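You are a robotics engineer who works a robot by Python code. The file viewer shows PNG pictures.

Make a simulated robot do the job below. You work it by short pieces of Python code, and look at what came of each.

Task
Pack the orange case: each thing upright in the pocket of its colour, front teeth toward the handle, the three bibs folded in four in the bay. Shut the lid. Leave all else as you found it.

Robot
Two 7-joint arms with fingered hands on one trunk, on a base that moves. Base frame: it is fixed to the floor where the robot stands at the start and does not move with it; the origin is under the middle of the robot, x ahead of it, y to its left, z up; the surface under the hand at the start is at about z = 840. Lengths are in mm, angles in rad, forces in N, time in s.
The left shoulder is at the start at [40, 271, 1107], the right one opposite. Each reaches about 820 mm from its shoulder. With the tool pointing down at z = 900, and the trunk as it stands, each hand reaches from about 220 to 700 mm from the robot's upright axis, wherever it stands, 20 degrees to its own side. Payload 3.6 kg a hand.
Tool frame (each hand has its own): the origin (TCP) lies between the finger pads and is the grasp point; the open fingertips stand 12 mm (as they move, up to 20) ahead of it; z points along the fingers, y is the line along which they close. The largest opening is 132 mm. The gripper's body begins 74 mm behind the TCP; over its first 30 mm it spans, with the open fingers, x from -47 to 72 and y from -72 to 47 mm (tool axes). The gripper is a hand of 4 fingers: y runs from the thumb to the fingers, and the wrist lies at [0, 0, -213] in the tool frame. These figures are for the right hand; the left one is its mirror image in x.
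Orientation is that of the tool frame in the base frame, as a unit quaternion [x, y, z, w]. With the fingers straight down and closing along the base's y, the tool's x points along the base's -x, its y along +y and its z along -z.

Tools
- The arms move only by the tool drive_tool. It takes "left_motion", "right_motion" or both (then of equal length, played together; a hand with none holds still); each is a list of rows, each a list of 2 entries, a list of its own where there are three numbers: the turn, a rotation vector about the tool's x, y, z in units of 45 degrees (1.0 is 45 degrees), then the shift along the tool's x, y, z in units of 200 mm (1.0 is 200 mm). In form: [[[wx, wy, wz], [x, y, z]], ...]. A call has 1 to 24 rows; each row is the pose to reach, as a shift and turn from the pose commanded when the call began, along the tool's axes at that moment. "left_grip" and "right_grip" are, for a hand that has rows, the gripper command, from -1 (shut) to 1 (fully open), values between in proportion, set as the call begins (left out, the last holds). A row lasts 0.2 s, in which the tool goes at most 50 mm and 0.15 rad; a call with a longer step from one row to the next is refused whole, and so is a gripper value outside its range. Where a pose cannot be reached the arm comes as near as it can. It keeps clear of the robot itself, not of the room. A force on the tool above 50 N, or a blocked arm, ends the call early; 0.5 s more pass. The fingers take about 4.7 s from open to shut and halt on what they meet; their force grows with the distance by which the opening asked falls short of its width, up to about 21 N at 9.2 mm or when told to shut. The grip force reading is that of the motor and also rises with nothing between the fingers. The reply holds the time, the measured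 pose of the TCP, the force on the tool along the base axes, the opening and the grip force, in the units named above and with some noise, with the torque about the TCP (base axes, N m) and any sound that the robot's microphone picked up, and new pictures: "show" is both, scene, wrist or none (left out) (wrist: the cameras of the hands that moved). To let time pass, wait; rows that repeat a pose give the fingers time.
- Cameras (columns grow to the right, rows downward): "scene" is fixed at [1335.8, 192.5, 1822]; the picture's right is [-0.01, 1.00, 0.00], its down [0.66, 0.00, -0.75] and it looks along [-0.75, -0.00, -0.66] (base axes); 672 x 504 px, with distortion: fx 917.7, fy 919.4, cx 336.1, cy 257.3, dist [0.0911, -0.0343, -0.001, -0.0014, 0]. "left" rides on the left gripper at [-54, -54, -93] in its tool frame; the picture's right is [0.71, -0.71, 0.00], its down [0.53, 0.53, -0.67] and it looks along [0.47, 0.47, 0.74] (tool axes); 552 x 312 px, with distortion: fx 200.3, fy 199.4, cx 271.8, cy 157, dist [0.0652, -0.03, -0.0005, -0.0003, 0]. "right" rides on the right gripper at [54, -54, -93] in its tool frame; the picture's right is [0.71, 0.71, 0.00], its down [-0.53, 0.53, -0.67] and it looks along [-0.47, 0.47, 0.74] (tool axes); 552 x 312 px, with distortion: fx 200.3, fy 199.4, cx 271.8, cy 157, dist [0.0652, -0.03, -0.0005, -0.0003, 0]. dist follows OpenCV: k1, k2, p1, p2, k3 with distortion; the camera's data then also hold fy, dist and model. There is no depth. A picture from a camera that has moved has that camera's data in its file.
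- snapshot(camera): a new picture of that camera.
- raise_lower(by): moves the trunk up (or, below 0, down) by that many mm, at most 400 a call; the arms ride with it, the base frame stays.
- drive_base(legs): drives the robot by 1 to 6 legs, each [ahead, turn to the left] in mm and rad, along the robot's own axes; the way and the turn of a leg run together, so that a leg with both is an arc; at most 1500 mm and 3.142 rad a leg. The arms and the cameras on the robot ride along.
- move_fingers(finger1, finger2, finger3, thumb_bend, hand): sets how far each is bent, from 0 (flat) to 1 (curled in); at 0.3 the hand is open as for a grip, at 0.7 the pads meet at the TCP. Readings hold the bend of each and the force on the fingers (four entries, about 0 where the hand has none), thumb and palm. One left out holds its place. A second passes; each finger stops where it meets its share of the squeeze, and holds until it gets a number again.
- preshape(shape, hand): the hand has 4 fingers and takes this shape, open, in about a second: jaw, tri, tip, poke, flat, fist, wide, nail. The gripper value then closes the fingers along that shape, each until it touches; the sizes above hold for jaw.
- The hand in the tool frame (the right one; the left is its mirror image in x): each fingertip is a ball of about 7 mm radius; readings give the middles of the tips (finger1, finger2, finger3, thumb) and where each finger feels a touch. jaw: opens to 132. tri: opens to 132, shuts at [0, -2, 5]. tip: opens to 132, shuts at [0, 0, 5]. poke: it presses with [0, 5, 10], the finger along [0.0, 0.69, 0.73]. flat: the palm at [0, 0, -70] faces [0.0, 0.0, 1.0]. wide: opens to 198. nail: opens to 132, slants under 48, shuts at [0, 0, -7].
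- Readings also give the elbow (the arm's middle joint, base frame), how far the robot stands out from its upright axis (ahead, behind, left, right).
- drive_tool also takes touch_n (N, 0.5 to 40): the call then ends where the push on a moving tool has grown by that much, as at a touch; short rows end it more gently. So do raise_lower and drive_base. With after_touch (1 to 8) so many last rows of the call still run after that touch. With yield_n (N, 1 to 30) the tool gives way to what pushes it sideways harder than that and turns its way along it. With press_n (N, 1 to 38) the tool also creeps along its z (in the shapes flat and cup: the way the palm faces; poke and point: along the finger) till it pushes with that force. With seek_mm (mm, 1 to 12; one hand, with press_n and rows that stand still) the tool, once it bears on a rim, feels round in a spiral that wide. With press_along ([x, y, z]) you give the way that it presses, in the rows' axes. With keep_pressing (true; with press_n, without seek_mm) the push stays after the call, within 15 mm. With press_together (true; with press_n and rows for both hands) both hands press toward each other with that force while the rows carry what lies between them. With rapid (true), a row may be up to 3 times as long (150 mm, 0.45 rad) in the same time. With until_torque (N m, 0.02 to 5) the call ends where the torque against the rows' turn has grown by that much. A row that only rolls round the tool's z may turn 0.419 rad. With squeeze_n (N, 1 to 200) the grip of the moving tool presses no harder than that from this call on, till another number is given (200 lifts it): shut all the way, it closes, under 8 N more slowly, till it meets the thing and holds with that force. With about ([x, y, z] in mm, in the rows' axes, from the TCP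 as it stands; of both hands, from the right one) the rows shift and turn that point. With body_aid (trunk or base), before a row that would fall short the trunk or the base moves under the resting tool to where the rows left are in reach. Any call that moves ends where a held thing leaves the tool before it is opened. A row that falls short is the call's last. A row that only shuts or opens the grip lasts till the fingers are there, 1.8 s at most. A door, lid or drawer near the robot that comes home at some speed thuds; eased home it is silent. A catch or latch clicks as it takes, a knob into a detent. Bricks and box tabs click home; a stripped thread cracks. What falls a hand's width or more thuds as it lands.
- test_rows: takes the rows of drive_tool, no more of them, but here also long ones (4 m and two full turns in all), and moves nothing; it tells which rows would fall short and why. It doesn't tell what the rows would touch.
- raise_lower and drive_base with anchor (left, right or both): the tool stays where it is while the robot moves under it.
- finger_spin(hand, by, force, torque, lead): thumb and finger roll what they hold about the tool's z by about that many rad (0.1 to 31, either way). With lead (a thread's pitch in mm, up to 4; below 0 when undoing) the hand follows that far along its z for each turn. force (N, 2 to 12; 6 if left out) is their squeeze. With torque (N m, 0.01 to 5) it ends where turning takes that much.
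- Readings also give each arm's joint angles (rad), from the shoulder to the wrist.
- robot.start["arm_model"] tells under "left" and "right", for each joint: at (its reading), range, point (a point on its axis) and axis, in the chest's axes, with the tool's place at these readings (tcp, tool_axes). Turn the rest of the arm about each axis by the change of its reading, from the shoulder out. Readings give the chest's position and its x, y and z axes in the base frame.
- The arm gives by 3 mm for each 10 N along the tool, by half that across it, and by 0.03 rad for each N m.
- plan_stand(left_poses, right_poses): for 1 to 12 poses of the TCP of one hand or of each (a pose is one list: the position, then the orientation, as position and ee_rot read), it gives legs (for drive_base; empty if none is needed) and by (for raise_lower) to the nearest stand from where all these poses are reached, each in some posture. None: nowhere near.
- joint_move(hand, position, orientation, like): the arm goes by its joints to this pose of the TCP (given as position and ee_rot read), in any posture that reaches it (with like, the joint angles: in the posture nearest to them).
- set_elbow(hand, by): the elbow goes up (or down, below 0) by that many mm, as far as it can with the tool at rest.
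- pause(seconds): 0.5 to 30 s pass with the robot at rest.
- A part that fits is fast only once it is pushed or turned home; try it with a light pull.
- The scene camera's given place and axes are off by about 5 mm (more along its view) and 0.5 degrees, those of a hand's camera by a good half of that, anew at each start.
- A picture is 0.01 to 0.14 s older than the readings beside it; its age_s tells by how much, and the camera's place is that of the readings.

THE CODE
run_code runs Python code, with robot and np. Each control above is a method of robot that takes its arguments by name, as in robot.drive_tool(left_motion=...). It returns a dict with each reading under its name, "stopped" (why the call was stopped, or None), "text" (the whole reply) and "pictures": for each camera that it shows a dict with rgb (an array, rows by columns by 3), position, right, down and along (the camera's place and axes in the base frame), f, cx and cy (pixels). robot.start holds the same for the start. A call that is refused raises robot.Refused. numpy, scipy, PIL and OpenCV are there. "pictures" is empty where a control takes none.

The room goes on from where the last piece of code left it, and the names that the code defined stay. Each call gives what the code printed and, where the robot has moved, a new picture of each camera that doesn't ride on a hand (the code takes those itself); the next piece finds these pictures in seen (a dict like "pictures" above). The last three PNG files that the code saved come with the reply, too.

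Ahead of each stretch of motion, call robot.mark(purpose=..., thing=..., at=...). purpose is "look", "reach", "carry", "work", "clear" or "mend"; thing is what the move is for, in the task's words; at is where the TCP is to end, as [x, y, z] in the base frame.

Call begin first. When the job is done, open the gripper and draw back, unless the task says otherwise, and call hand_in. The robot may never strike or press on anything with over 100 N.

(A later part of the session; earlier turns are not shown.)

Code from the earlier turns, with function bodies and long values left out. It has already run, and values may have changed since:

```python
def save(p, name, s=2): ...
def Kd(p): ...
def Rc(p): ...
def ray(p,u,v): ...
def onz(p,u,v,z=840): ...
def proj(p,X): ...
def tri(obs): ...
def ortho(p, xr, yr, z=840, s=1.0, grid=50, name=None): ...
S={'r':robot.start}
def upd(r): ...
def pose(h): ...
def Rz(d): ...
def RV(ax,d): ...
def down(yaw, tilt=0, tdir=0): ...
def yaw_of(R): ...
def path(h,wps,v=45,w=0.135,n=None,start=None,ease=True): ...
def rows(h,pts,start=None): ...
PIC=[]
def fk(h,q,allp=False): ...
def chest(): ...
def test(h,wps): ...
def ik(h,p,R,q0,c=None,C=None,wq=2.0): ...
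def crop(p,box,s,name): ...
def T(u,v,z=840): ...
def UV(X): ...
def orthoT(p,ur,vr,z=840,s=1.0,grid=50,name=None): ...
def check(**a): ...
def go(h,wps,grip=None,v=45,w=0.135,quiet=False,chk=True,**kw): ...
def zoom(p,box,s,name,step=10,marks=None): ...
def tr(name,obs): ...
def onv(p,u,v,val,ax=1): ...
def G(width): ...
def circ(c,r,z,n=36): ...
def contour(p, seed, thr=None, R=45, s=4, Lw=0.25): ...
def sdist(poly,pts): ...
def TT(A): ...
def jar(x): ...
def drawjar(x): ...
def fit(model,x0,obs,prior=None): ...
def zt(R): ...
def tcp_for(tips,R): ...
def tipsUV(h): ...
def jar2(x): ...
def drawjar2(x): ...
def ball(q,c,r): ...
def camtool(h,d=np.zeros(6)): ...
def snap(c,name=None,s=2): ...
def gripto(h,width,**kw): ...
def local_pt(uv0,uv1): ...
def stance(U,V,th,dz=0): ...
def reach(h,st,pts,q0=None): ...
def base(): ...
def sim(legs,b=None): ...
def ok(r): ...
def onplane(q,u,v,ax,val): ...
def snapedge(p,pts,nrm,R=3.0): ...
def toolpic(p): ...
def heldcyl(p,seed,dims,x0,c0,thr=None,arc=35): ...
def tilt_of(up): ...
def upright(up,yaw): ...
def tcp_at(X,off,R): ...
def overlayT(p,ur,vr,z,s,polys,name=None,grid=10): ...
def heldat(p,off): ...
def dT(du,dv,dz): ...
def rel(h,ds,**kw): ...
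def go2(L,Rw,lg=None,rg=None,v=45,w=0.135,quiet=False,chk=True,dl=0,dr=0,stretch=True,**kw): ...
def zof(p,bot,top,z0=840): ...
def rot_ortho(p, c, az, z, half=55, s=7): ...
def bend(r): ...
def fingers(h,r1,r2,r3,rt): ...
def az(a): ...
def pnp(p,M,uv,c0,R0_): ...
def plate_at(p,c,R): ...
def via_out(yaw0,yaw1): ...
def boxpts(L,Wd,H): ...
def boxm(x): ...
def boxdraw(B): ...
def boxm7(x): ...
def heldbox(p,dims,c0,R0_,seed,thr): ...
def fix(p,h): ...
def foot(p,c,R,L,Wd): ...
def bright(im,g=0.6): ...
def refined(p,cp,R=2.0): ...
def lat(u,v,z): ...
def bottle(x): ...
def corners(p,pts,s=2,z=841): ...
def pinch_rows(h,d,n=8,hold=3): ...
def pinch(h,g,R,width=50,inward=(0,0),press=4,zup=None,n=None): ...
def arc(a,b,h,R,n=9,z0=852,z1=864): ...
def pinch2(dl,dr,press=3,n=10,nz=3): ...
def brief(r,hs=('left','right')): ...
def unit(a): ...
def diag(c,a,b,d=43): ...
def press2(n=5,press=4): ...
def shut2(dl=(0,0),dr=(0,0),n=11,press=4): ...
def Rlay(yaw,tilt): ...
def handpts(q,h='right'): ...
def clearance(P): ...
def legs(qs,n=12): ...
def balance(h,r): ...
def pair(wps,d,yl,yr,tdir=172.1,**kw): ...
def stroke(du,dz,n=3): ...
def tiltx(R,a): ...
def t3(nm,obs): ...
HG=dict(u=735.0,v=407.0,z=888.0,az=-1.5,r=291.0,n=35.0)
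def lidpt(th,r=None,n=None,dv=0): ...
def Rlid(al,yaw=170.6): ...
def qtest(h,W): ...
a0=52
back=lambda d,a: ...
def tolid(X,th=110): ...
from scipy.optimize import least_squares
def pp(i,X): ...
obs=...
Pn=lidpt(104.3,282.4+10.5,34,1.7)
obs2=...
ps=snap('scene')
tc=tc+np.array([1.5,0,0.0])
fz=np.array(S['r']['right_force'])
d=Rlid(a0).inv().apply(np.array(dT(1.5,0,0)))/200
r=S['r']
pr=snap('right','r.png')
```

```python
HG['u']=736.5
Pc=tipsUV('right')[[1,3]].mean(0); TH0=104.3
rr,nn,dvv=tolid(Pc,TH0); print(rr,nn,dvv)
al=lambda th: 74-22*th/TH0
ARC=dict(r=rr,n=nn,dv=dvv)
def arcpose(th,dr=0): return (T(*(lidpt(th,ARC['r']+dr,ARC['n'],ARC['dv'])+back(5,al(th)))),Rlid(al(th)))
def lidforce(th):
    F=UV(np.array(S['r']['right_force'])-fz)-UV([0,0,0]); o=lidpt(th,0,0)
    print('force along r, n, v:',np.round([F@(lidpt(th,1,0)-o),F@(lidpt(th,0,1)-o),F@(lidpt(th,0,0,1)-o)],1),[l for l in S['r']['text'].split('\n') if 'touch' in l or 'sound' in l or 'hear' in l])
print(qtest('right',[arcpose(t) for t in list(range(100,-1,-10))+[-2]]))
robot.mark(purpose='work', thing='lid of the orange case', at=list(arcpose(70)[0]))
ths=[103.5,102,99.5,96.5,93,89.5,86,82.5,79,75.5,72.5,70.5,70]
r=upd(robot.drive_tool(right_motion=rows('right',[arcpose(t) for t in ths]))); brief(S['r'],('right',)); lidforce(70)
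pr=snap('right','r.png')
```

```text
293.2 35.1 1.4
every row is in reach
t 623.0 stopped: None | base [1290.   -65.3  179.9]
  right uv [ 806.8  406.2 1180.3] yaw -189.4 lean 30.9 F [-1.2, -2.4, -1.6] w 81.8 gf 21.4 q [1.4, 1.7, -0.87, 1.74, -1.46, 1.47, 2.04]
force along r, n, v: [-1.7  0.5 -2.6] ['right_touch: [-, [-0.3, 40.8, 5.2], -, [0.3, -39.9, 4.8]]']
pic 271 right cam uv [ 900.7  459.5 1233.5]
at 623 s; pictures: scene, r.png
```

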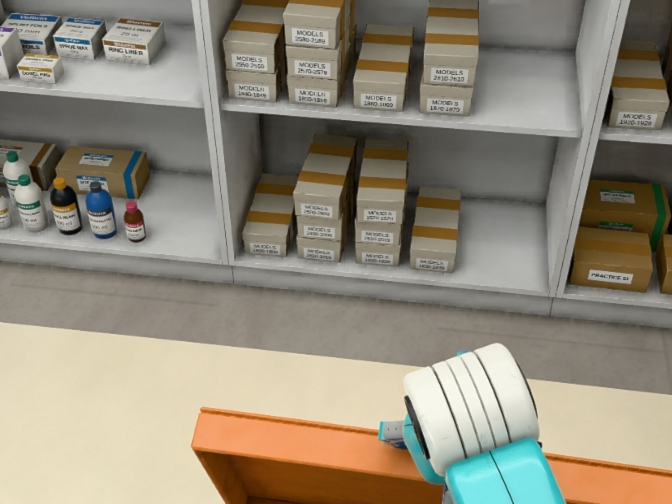

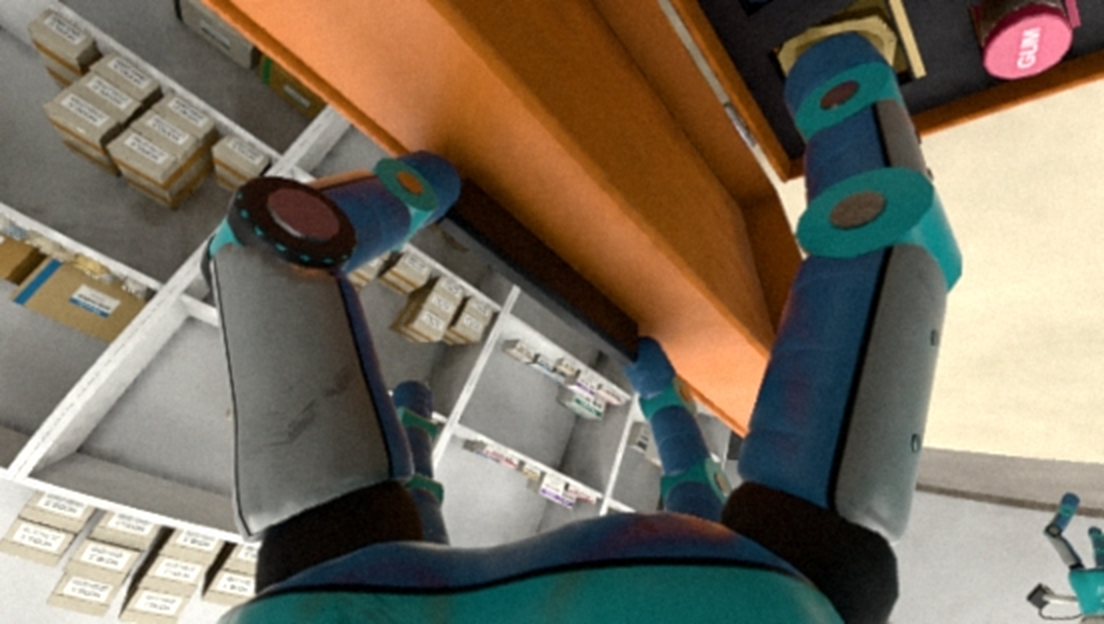

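```python
robot.mark(purpose='work', thing='lid of the orange case', at=list(arcpose(25)[0]))
ths=[69,67,64,60.5,57,53.5,50,46.5,43,39.5,36,32.5,29.5,27,25.5,25]
pts=[(np.array(arcpose(t)[0])+np.array(dT(0,-0.5,0)),arcpose(t)[1]) for t in ths]
r=upd(robot.drive_tool(right_motion=rows('right',pts))); brief(S['r'],('right',)); lidforce(25); print(tipsUV('right'))
pr=snap('right','r.png')
```

```text
t 626.6 stopped: None | base [1290.   -65.3  179.9]
  right uv [ 989.8  401.  1049.6] yaw -189.3 lean 21.3 F [-1.3, -1.9, -2.0] w 81.8 gf 21.1 q [1.25, 2.33, -1.18, 2.4, -1.29, 1.06, 2.02]
force along r, n, v: [-1.8 -1.1 -2.1] ['right_touch: [-, [-0.1, 39.8, 4.8], -, [-1.0, -40.4, 4.9]]']
[[1059.3  399.1 1018.7]
 [ 986.6  358.8 1044.8]
 [ 918.8  403.  1074.1]
 [ 989.2  445.  1044.3]]
pic 272 right cam uv [1073.6  455.1 1117.2]
at 627 s; pictures: scene, r.png
```

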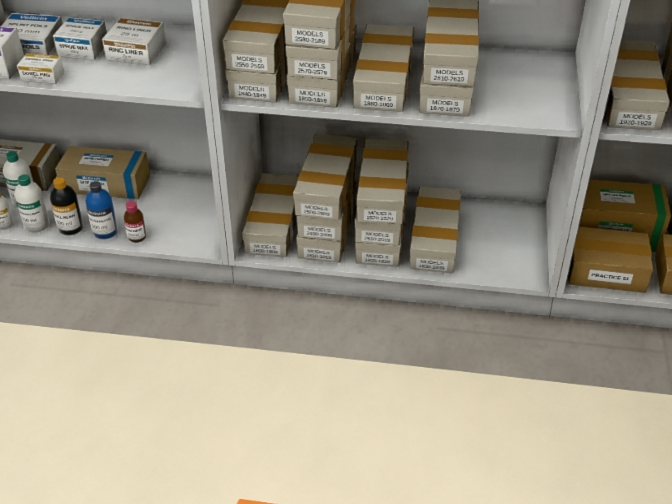

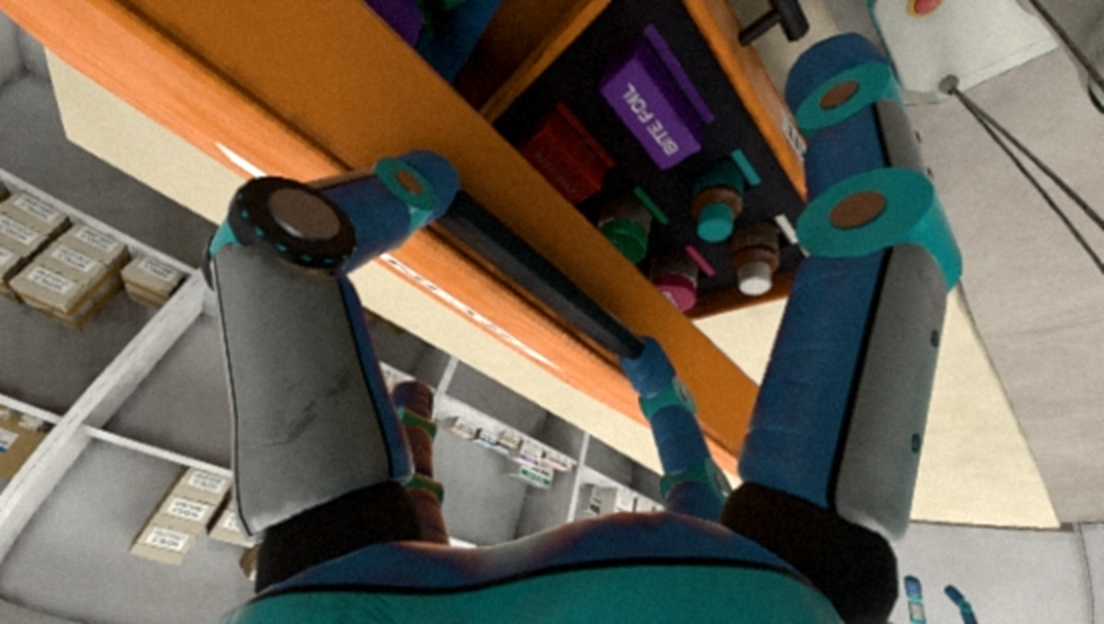

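```python
al=lambda th: 71-(71-68.7)*th/25 if th<25 else 74-22*th/TH0
def ap(t): 
    p,R=arcpose(t); return (np.array(p)+np.array(dT(0,-0.7,0)),R)
print(qtest('right',[ap(t) for t in (20,15,10,5,0,-2)]))
robot.mark(purpose='work', thing='lid of the orange case', at=list(ap(0)[0]))
r=upd(robot.drive_tool(right_motion=rows('right',[ap(t) for t in (24,22,19,16,13,10,7.5,5.5,4.5,4)]))); brief(S['r'],('right',)); lidforce(4)
r=upd(robot.drive_tool(right_motion=rows('right',[ap(t) for t in np.arange(3.4,-2.3,-0.6)]),touch_n=9)); brief(S['r'],('right',)); lidforce(0); print(tipsUV('right'))
print(S['r']['text'][:400])
pr=snap('right','r.png')
```

```text
every row is in reach
t 629.2 stopped: None | base [1290.   -65.3  179.9]
  right uv [1029.3  399.8  949. ] yaw -189.7 lean 19.1 F [-0.9, -3.3, -2.9] w 82.1 gf 21.1 q [0.16, 2.56, -0.81, 2.51, -1.44, 0.23, 2.13]
force along r, n, v: [-0.7 -2.7 -3.4] ['right_touch: [-, [0.2, 39.6, 4.7], -, [0.0, -39.3, 5.5]]']
t 632.0 stopped: stopped in row 10 (right hand): the force on the tool changed by as much as was asked; the commanded pose now lies on the row's line, as far along as the tool got | base [1290.   -65.3  179.9]
  right uv [1032.2  399.8  922.7] yaw -189.2 lean 19.2 F [1.4, -2.7, 1.3] w 82.1 gf 21.1 q [0.14, 2.45, -0.83, 2.52, -1.87, 0.27, 2.5]
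force along r, n, v: [ 1.6  1.5 -2.5] ['right_touch: [-, [-0.5, 40.5, 4.5], -, [-1.0, -39.6, 4.4]]', 'heard: click']
[[1102.7  398.1  894.3]
 [1029.2  357.5  917.6]
 [ 960.3  401.5  944.6]
 [1031.7  443.7  917.6]]
time: 632.0
left_position: [837.8, -464.9, 1005.4]
left_ee_rot: [0.819, 0.574, -0.001, 0.002]
left_force: [-0.5, 0.2, -2.2]
left_ft_torque: [-0.03, -0.1, -0.01]
left_width: 63.3
left_grip_force: 0.0
left_shape: tip
left_bend: [0.09, 0.51, 0.11, 0.51]
left_finger forces: [0.1, 0.1, 0.0, 0.1, 0.1, 0.0]
left_fingertips: [[-91.7, 0.0, -5.7], [-0.2, 37.4, 5.7], [89.4, -0.2, -3.1], [-0.1, -38.6, 5.3]]
l
pic 273 right cam uv [1113.3  453.5  993.9]
at 632 s; pictures: scene, r.png
```

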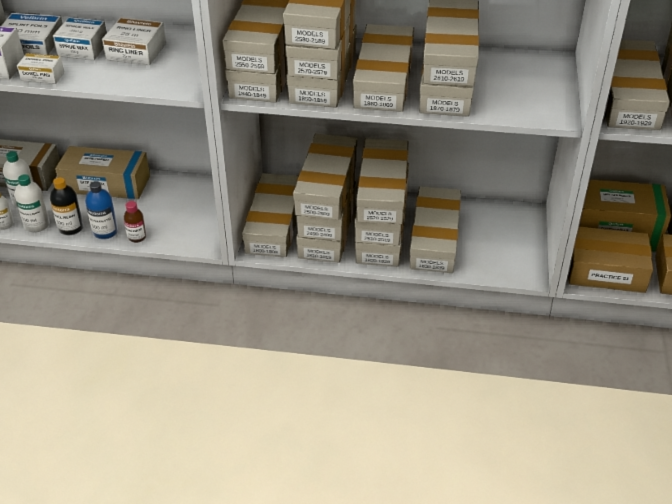

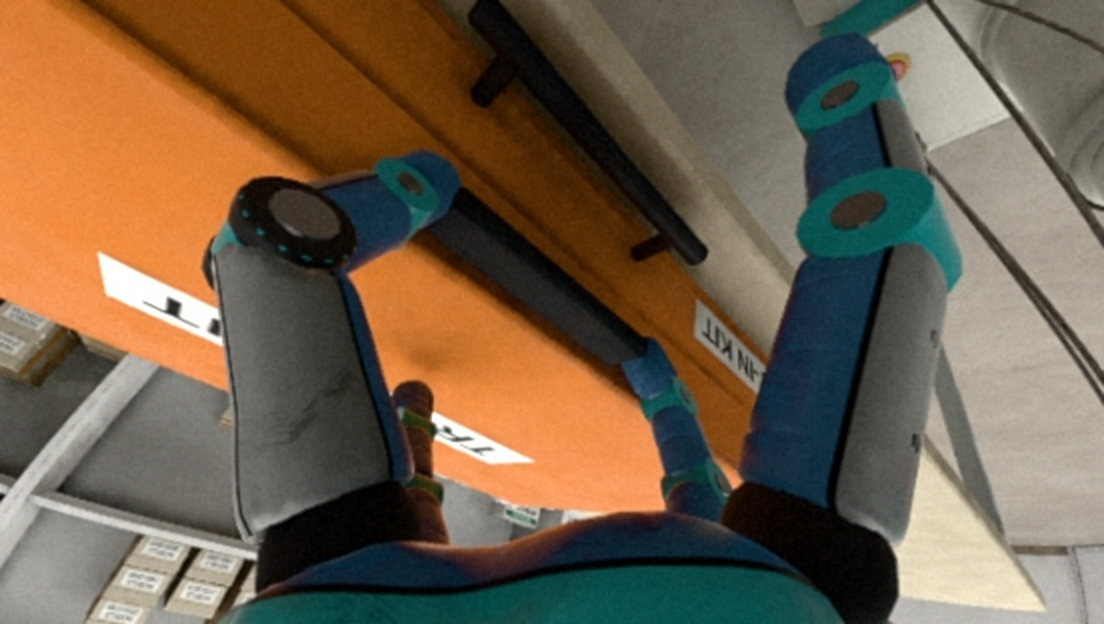

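```python
zoom(pr,(110,0,300,130),5,'a.png'); zoom(pr,(290,110,400,240),7,'b.png')
print([l for l in S['r']['text'].split('\n') if l.startswith(('right','heard','stopped'))])
```

```text
['right_position: [1077.3, 254.1, 922.7]', 'right_ee_rot: [0.983, -0.079, -0.166, -0.014]', 'right_force: [1.4, -2.7, 1.3]', 'right_ft_torque: [-0.01, 0.04, 0.02]', 'right_width: 82.1', 'right_grip_force: 21.1', 'right_shape: tip', 'right_bend: [0.27, 0.48, 0.27, 0.44]', 'right_finger forces: [0.0, 22.5, 0.0, 0.0, 19.9, 0.1]', 'right_fingertips: [[76.0, 0.1, 3.6], [-0.2, 42.3, 5.4], [-75.1, -0.1, 2.9], [0.3, -43.9, 5.4]]', 'right_touch: [-, [-0.5, 40.5, 4.5], -, [-1.0, -39.6, 4.4]]', 'right_joint angles: [0.136, 2.45, -0.831, 2.517, -1.869, 0.271, 2.498]', 'right_elbow: [1303.0, 254.9, 1369.0]', "right joints allow a turn about the tool's z of: [0.524, -5.934]", 'heard: click', "stopped in row 10 (right hand): the force on the tool changed by as much as was asked; the commanded pose now lies on the row's line, as far along as the tool got"]
at 632 s; pictures: a.png, b.png
```

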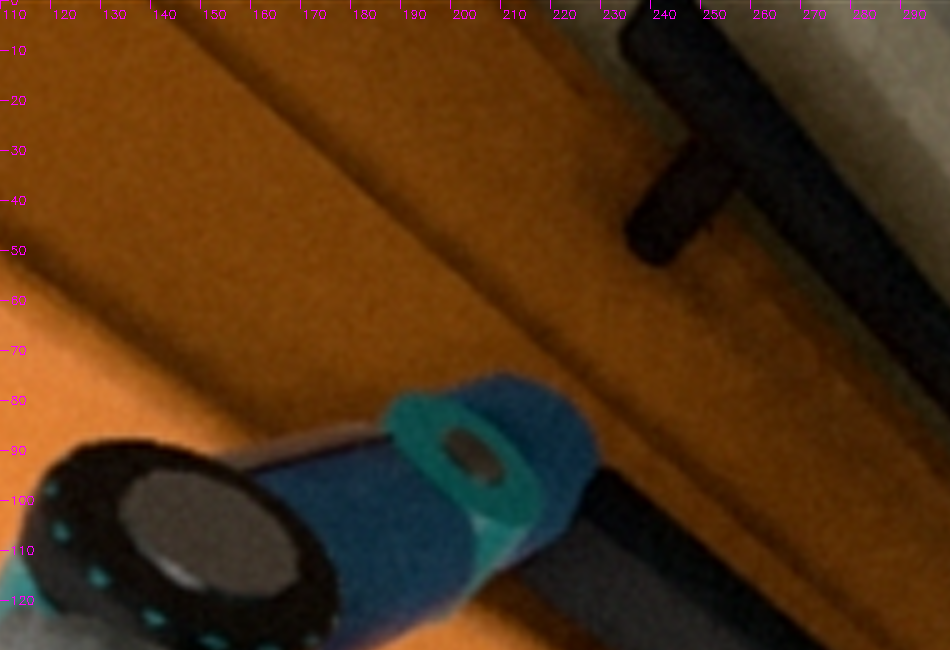

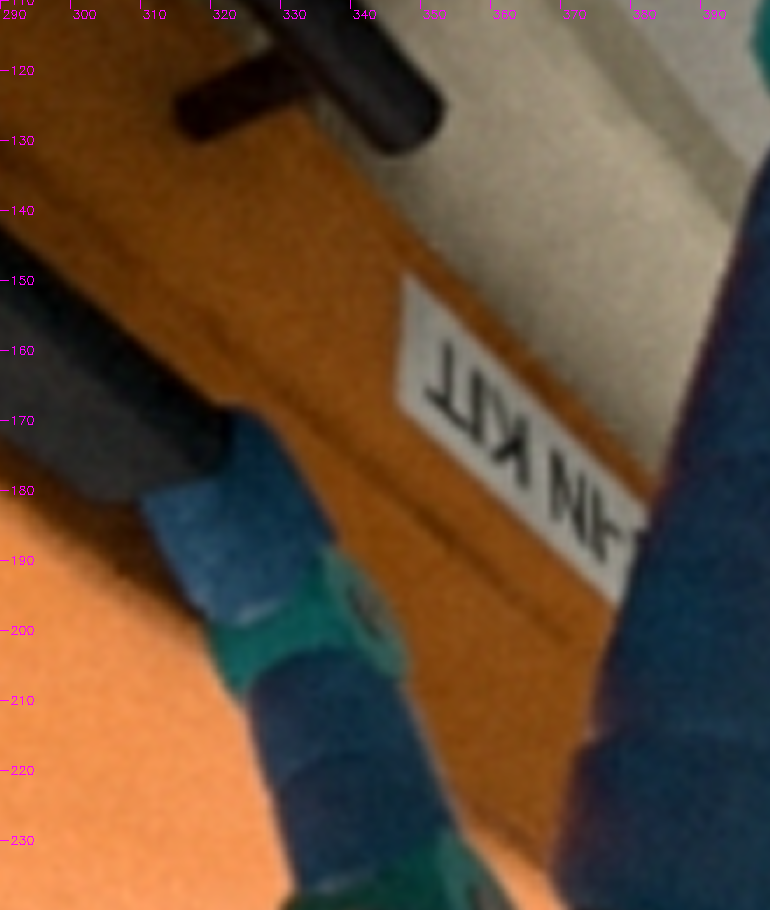

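```python
robot.mark(purpose='work', thing='lid of the orange case', at=list(np.array(S['r']['right_position'])+[0,0,2]))
p_,R_=pose('right')
up=R_.inv().apply([0,0,1.0])/200
r=upd(robot.drive_tool(right_motion=[[[0,0,0],list(up*d)] for d in (0.8,1.6,2.4,3.2,3.2,3.2)],touch_n=7)); brief(S['r'],('right',)); lidforce(0); print(tipsUV('right'))
pr=snap('right'); zoom(pr,(110,0,300,130),5,'a.png')
```

```text
t 633.4 stopped: None | base [1290.   -65.3  179.9]
  right uv [1032.5  399.7  923.7] yaw -189.3 lean 18.9 F [1.1, -3.5, -6.1] w 82.1 gf 20.8 q [0.08, 2.48, -0.8, 2.51, -1.84, 0.23, 2.49]
force along r, n, v: [ 1.5 -5.9 -3.3] ['right_touch: [-, [-0.5, 39.9, 4.1], -, [0.3, -40.0, 5.2]]']
[[1103.2  397.9  895.6]
 [1029.5  357.5  918.7]
 [ 960.5  401.6  945.3]
 [1032.1  443.6  918.5]]
pic 274 right cam uv [1113.   453.7  995.1]
at 633 s; pictures: scene, a.png
```

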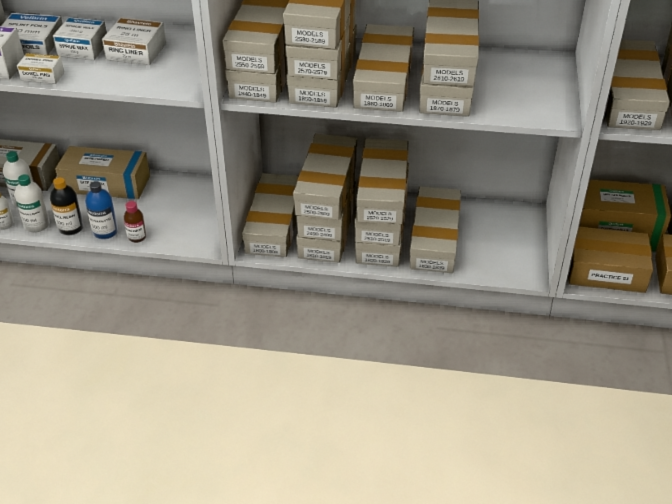

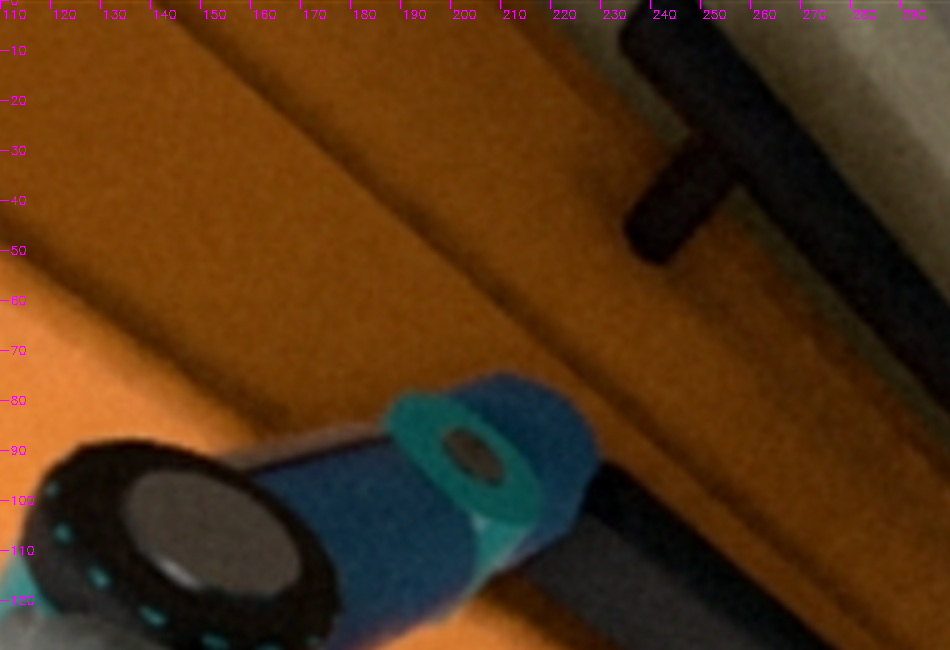

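```python
robot.mark(purpose='clear', thing='lid of the orange case', at=list(T(1000,330,1140)))
r=gripto('right',100)
W=[(T(1036,399,975),Rlid(73),20),(T(1015,370,1080),Rlid(78),36),(T(1000,330,1140),Rlid(80),30)]
print(qtest('right',W))
r=go('right',W,grip=1)
print([l for l in S['r']['text'].split('\n') if l.startswith(('heard','stopped'))])
pr=snap('right','r.png'); pl=snap('left','l.png')
```

```text
t 636.4 stopped: None | base [1290.   -65.3  179.9]
  right uv [1032.   399.4  923.4] yaw -189.2 lean 19.0 F [0.2, 0.1, -0.2] w 101.4 gf 0.0 q [0.06, 2.49, -0.78, 2.51, -1.9, 0.22, 2.55]
every row is in reach
t 638.6 stopped: None | base [1290.   -65.3  179.9]
  right uv [ 999.7  331.6 1141.5] yaw -189.7 lean 10.2 F [0.3, -0.1, -0.2] w 132.1 gf 0.0 q [0.68, 2.26, -0.24, 2.22, -0.88, 1.42, 2.15]
[]
pic 275 right cam uv [1068.9  385.3 1223.8]
pic 276 left cam uv [ 824.5 -392.4 1098.5]
at 639 s; pictures: scene, r.png, l.png
```

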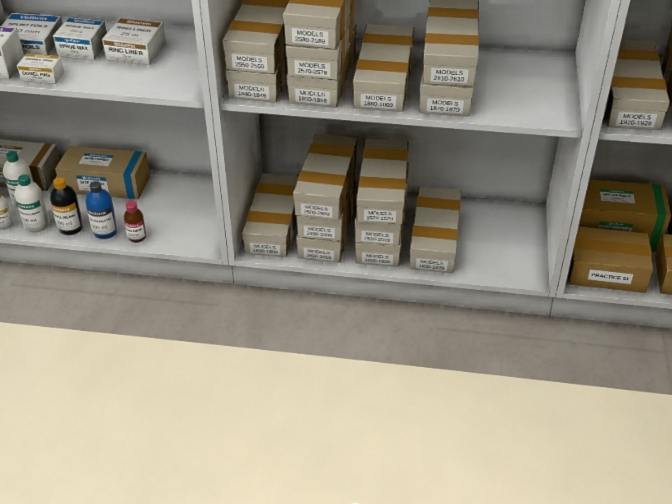

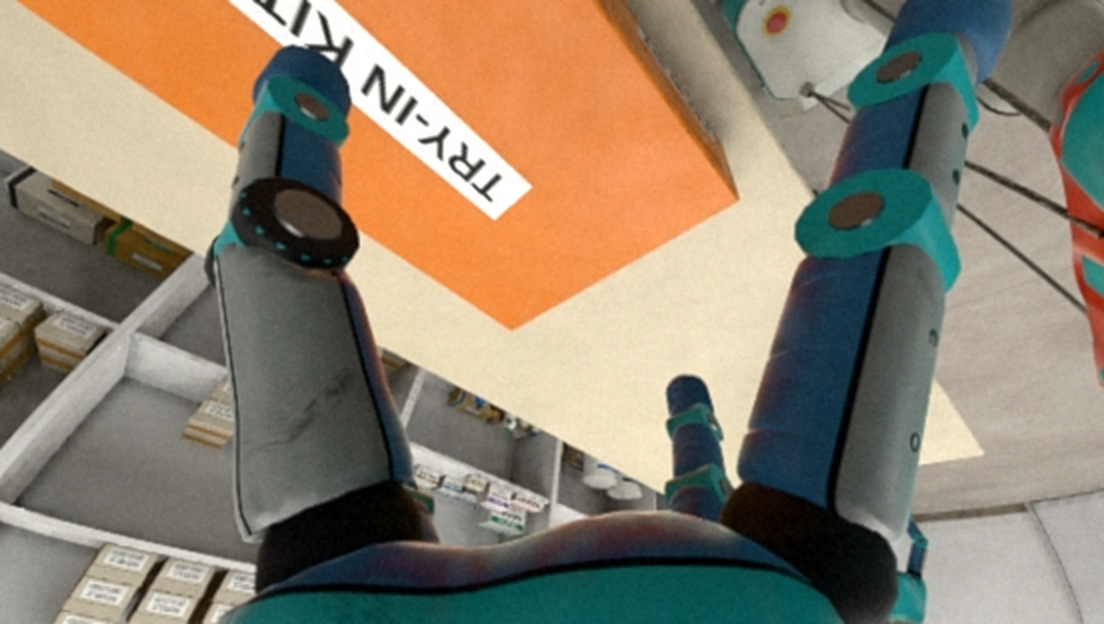

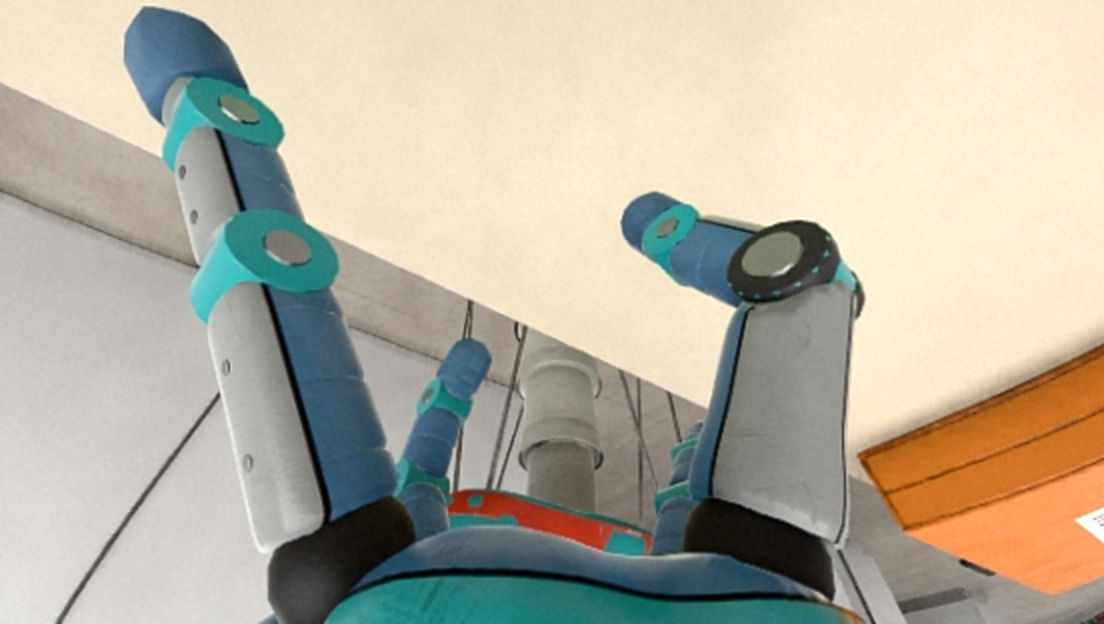

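Request:
hand_in()

```text
Handed in.
```

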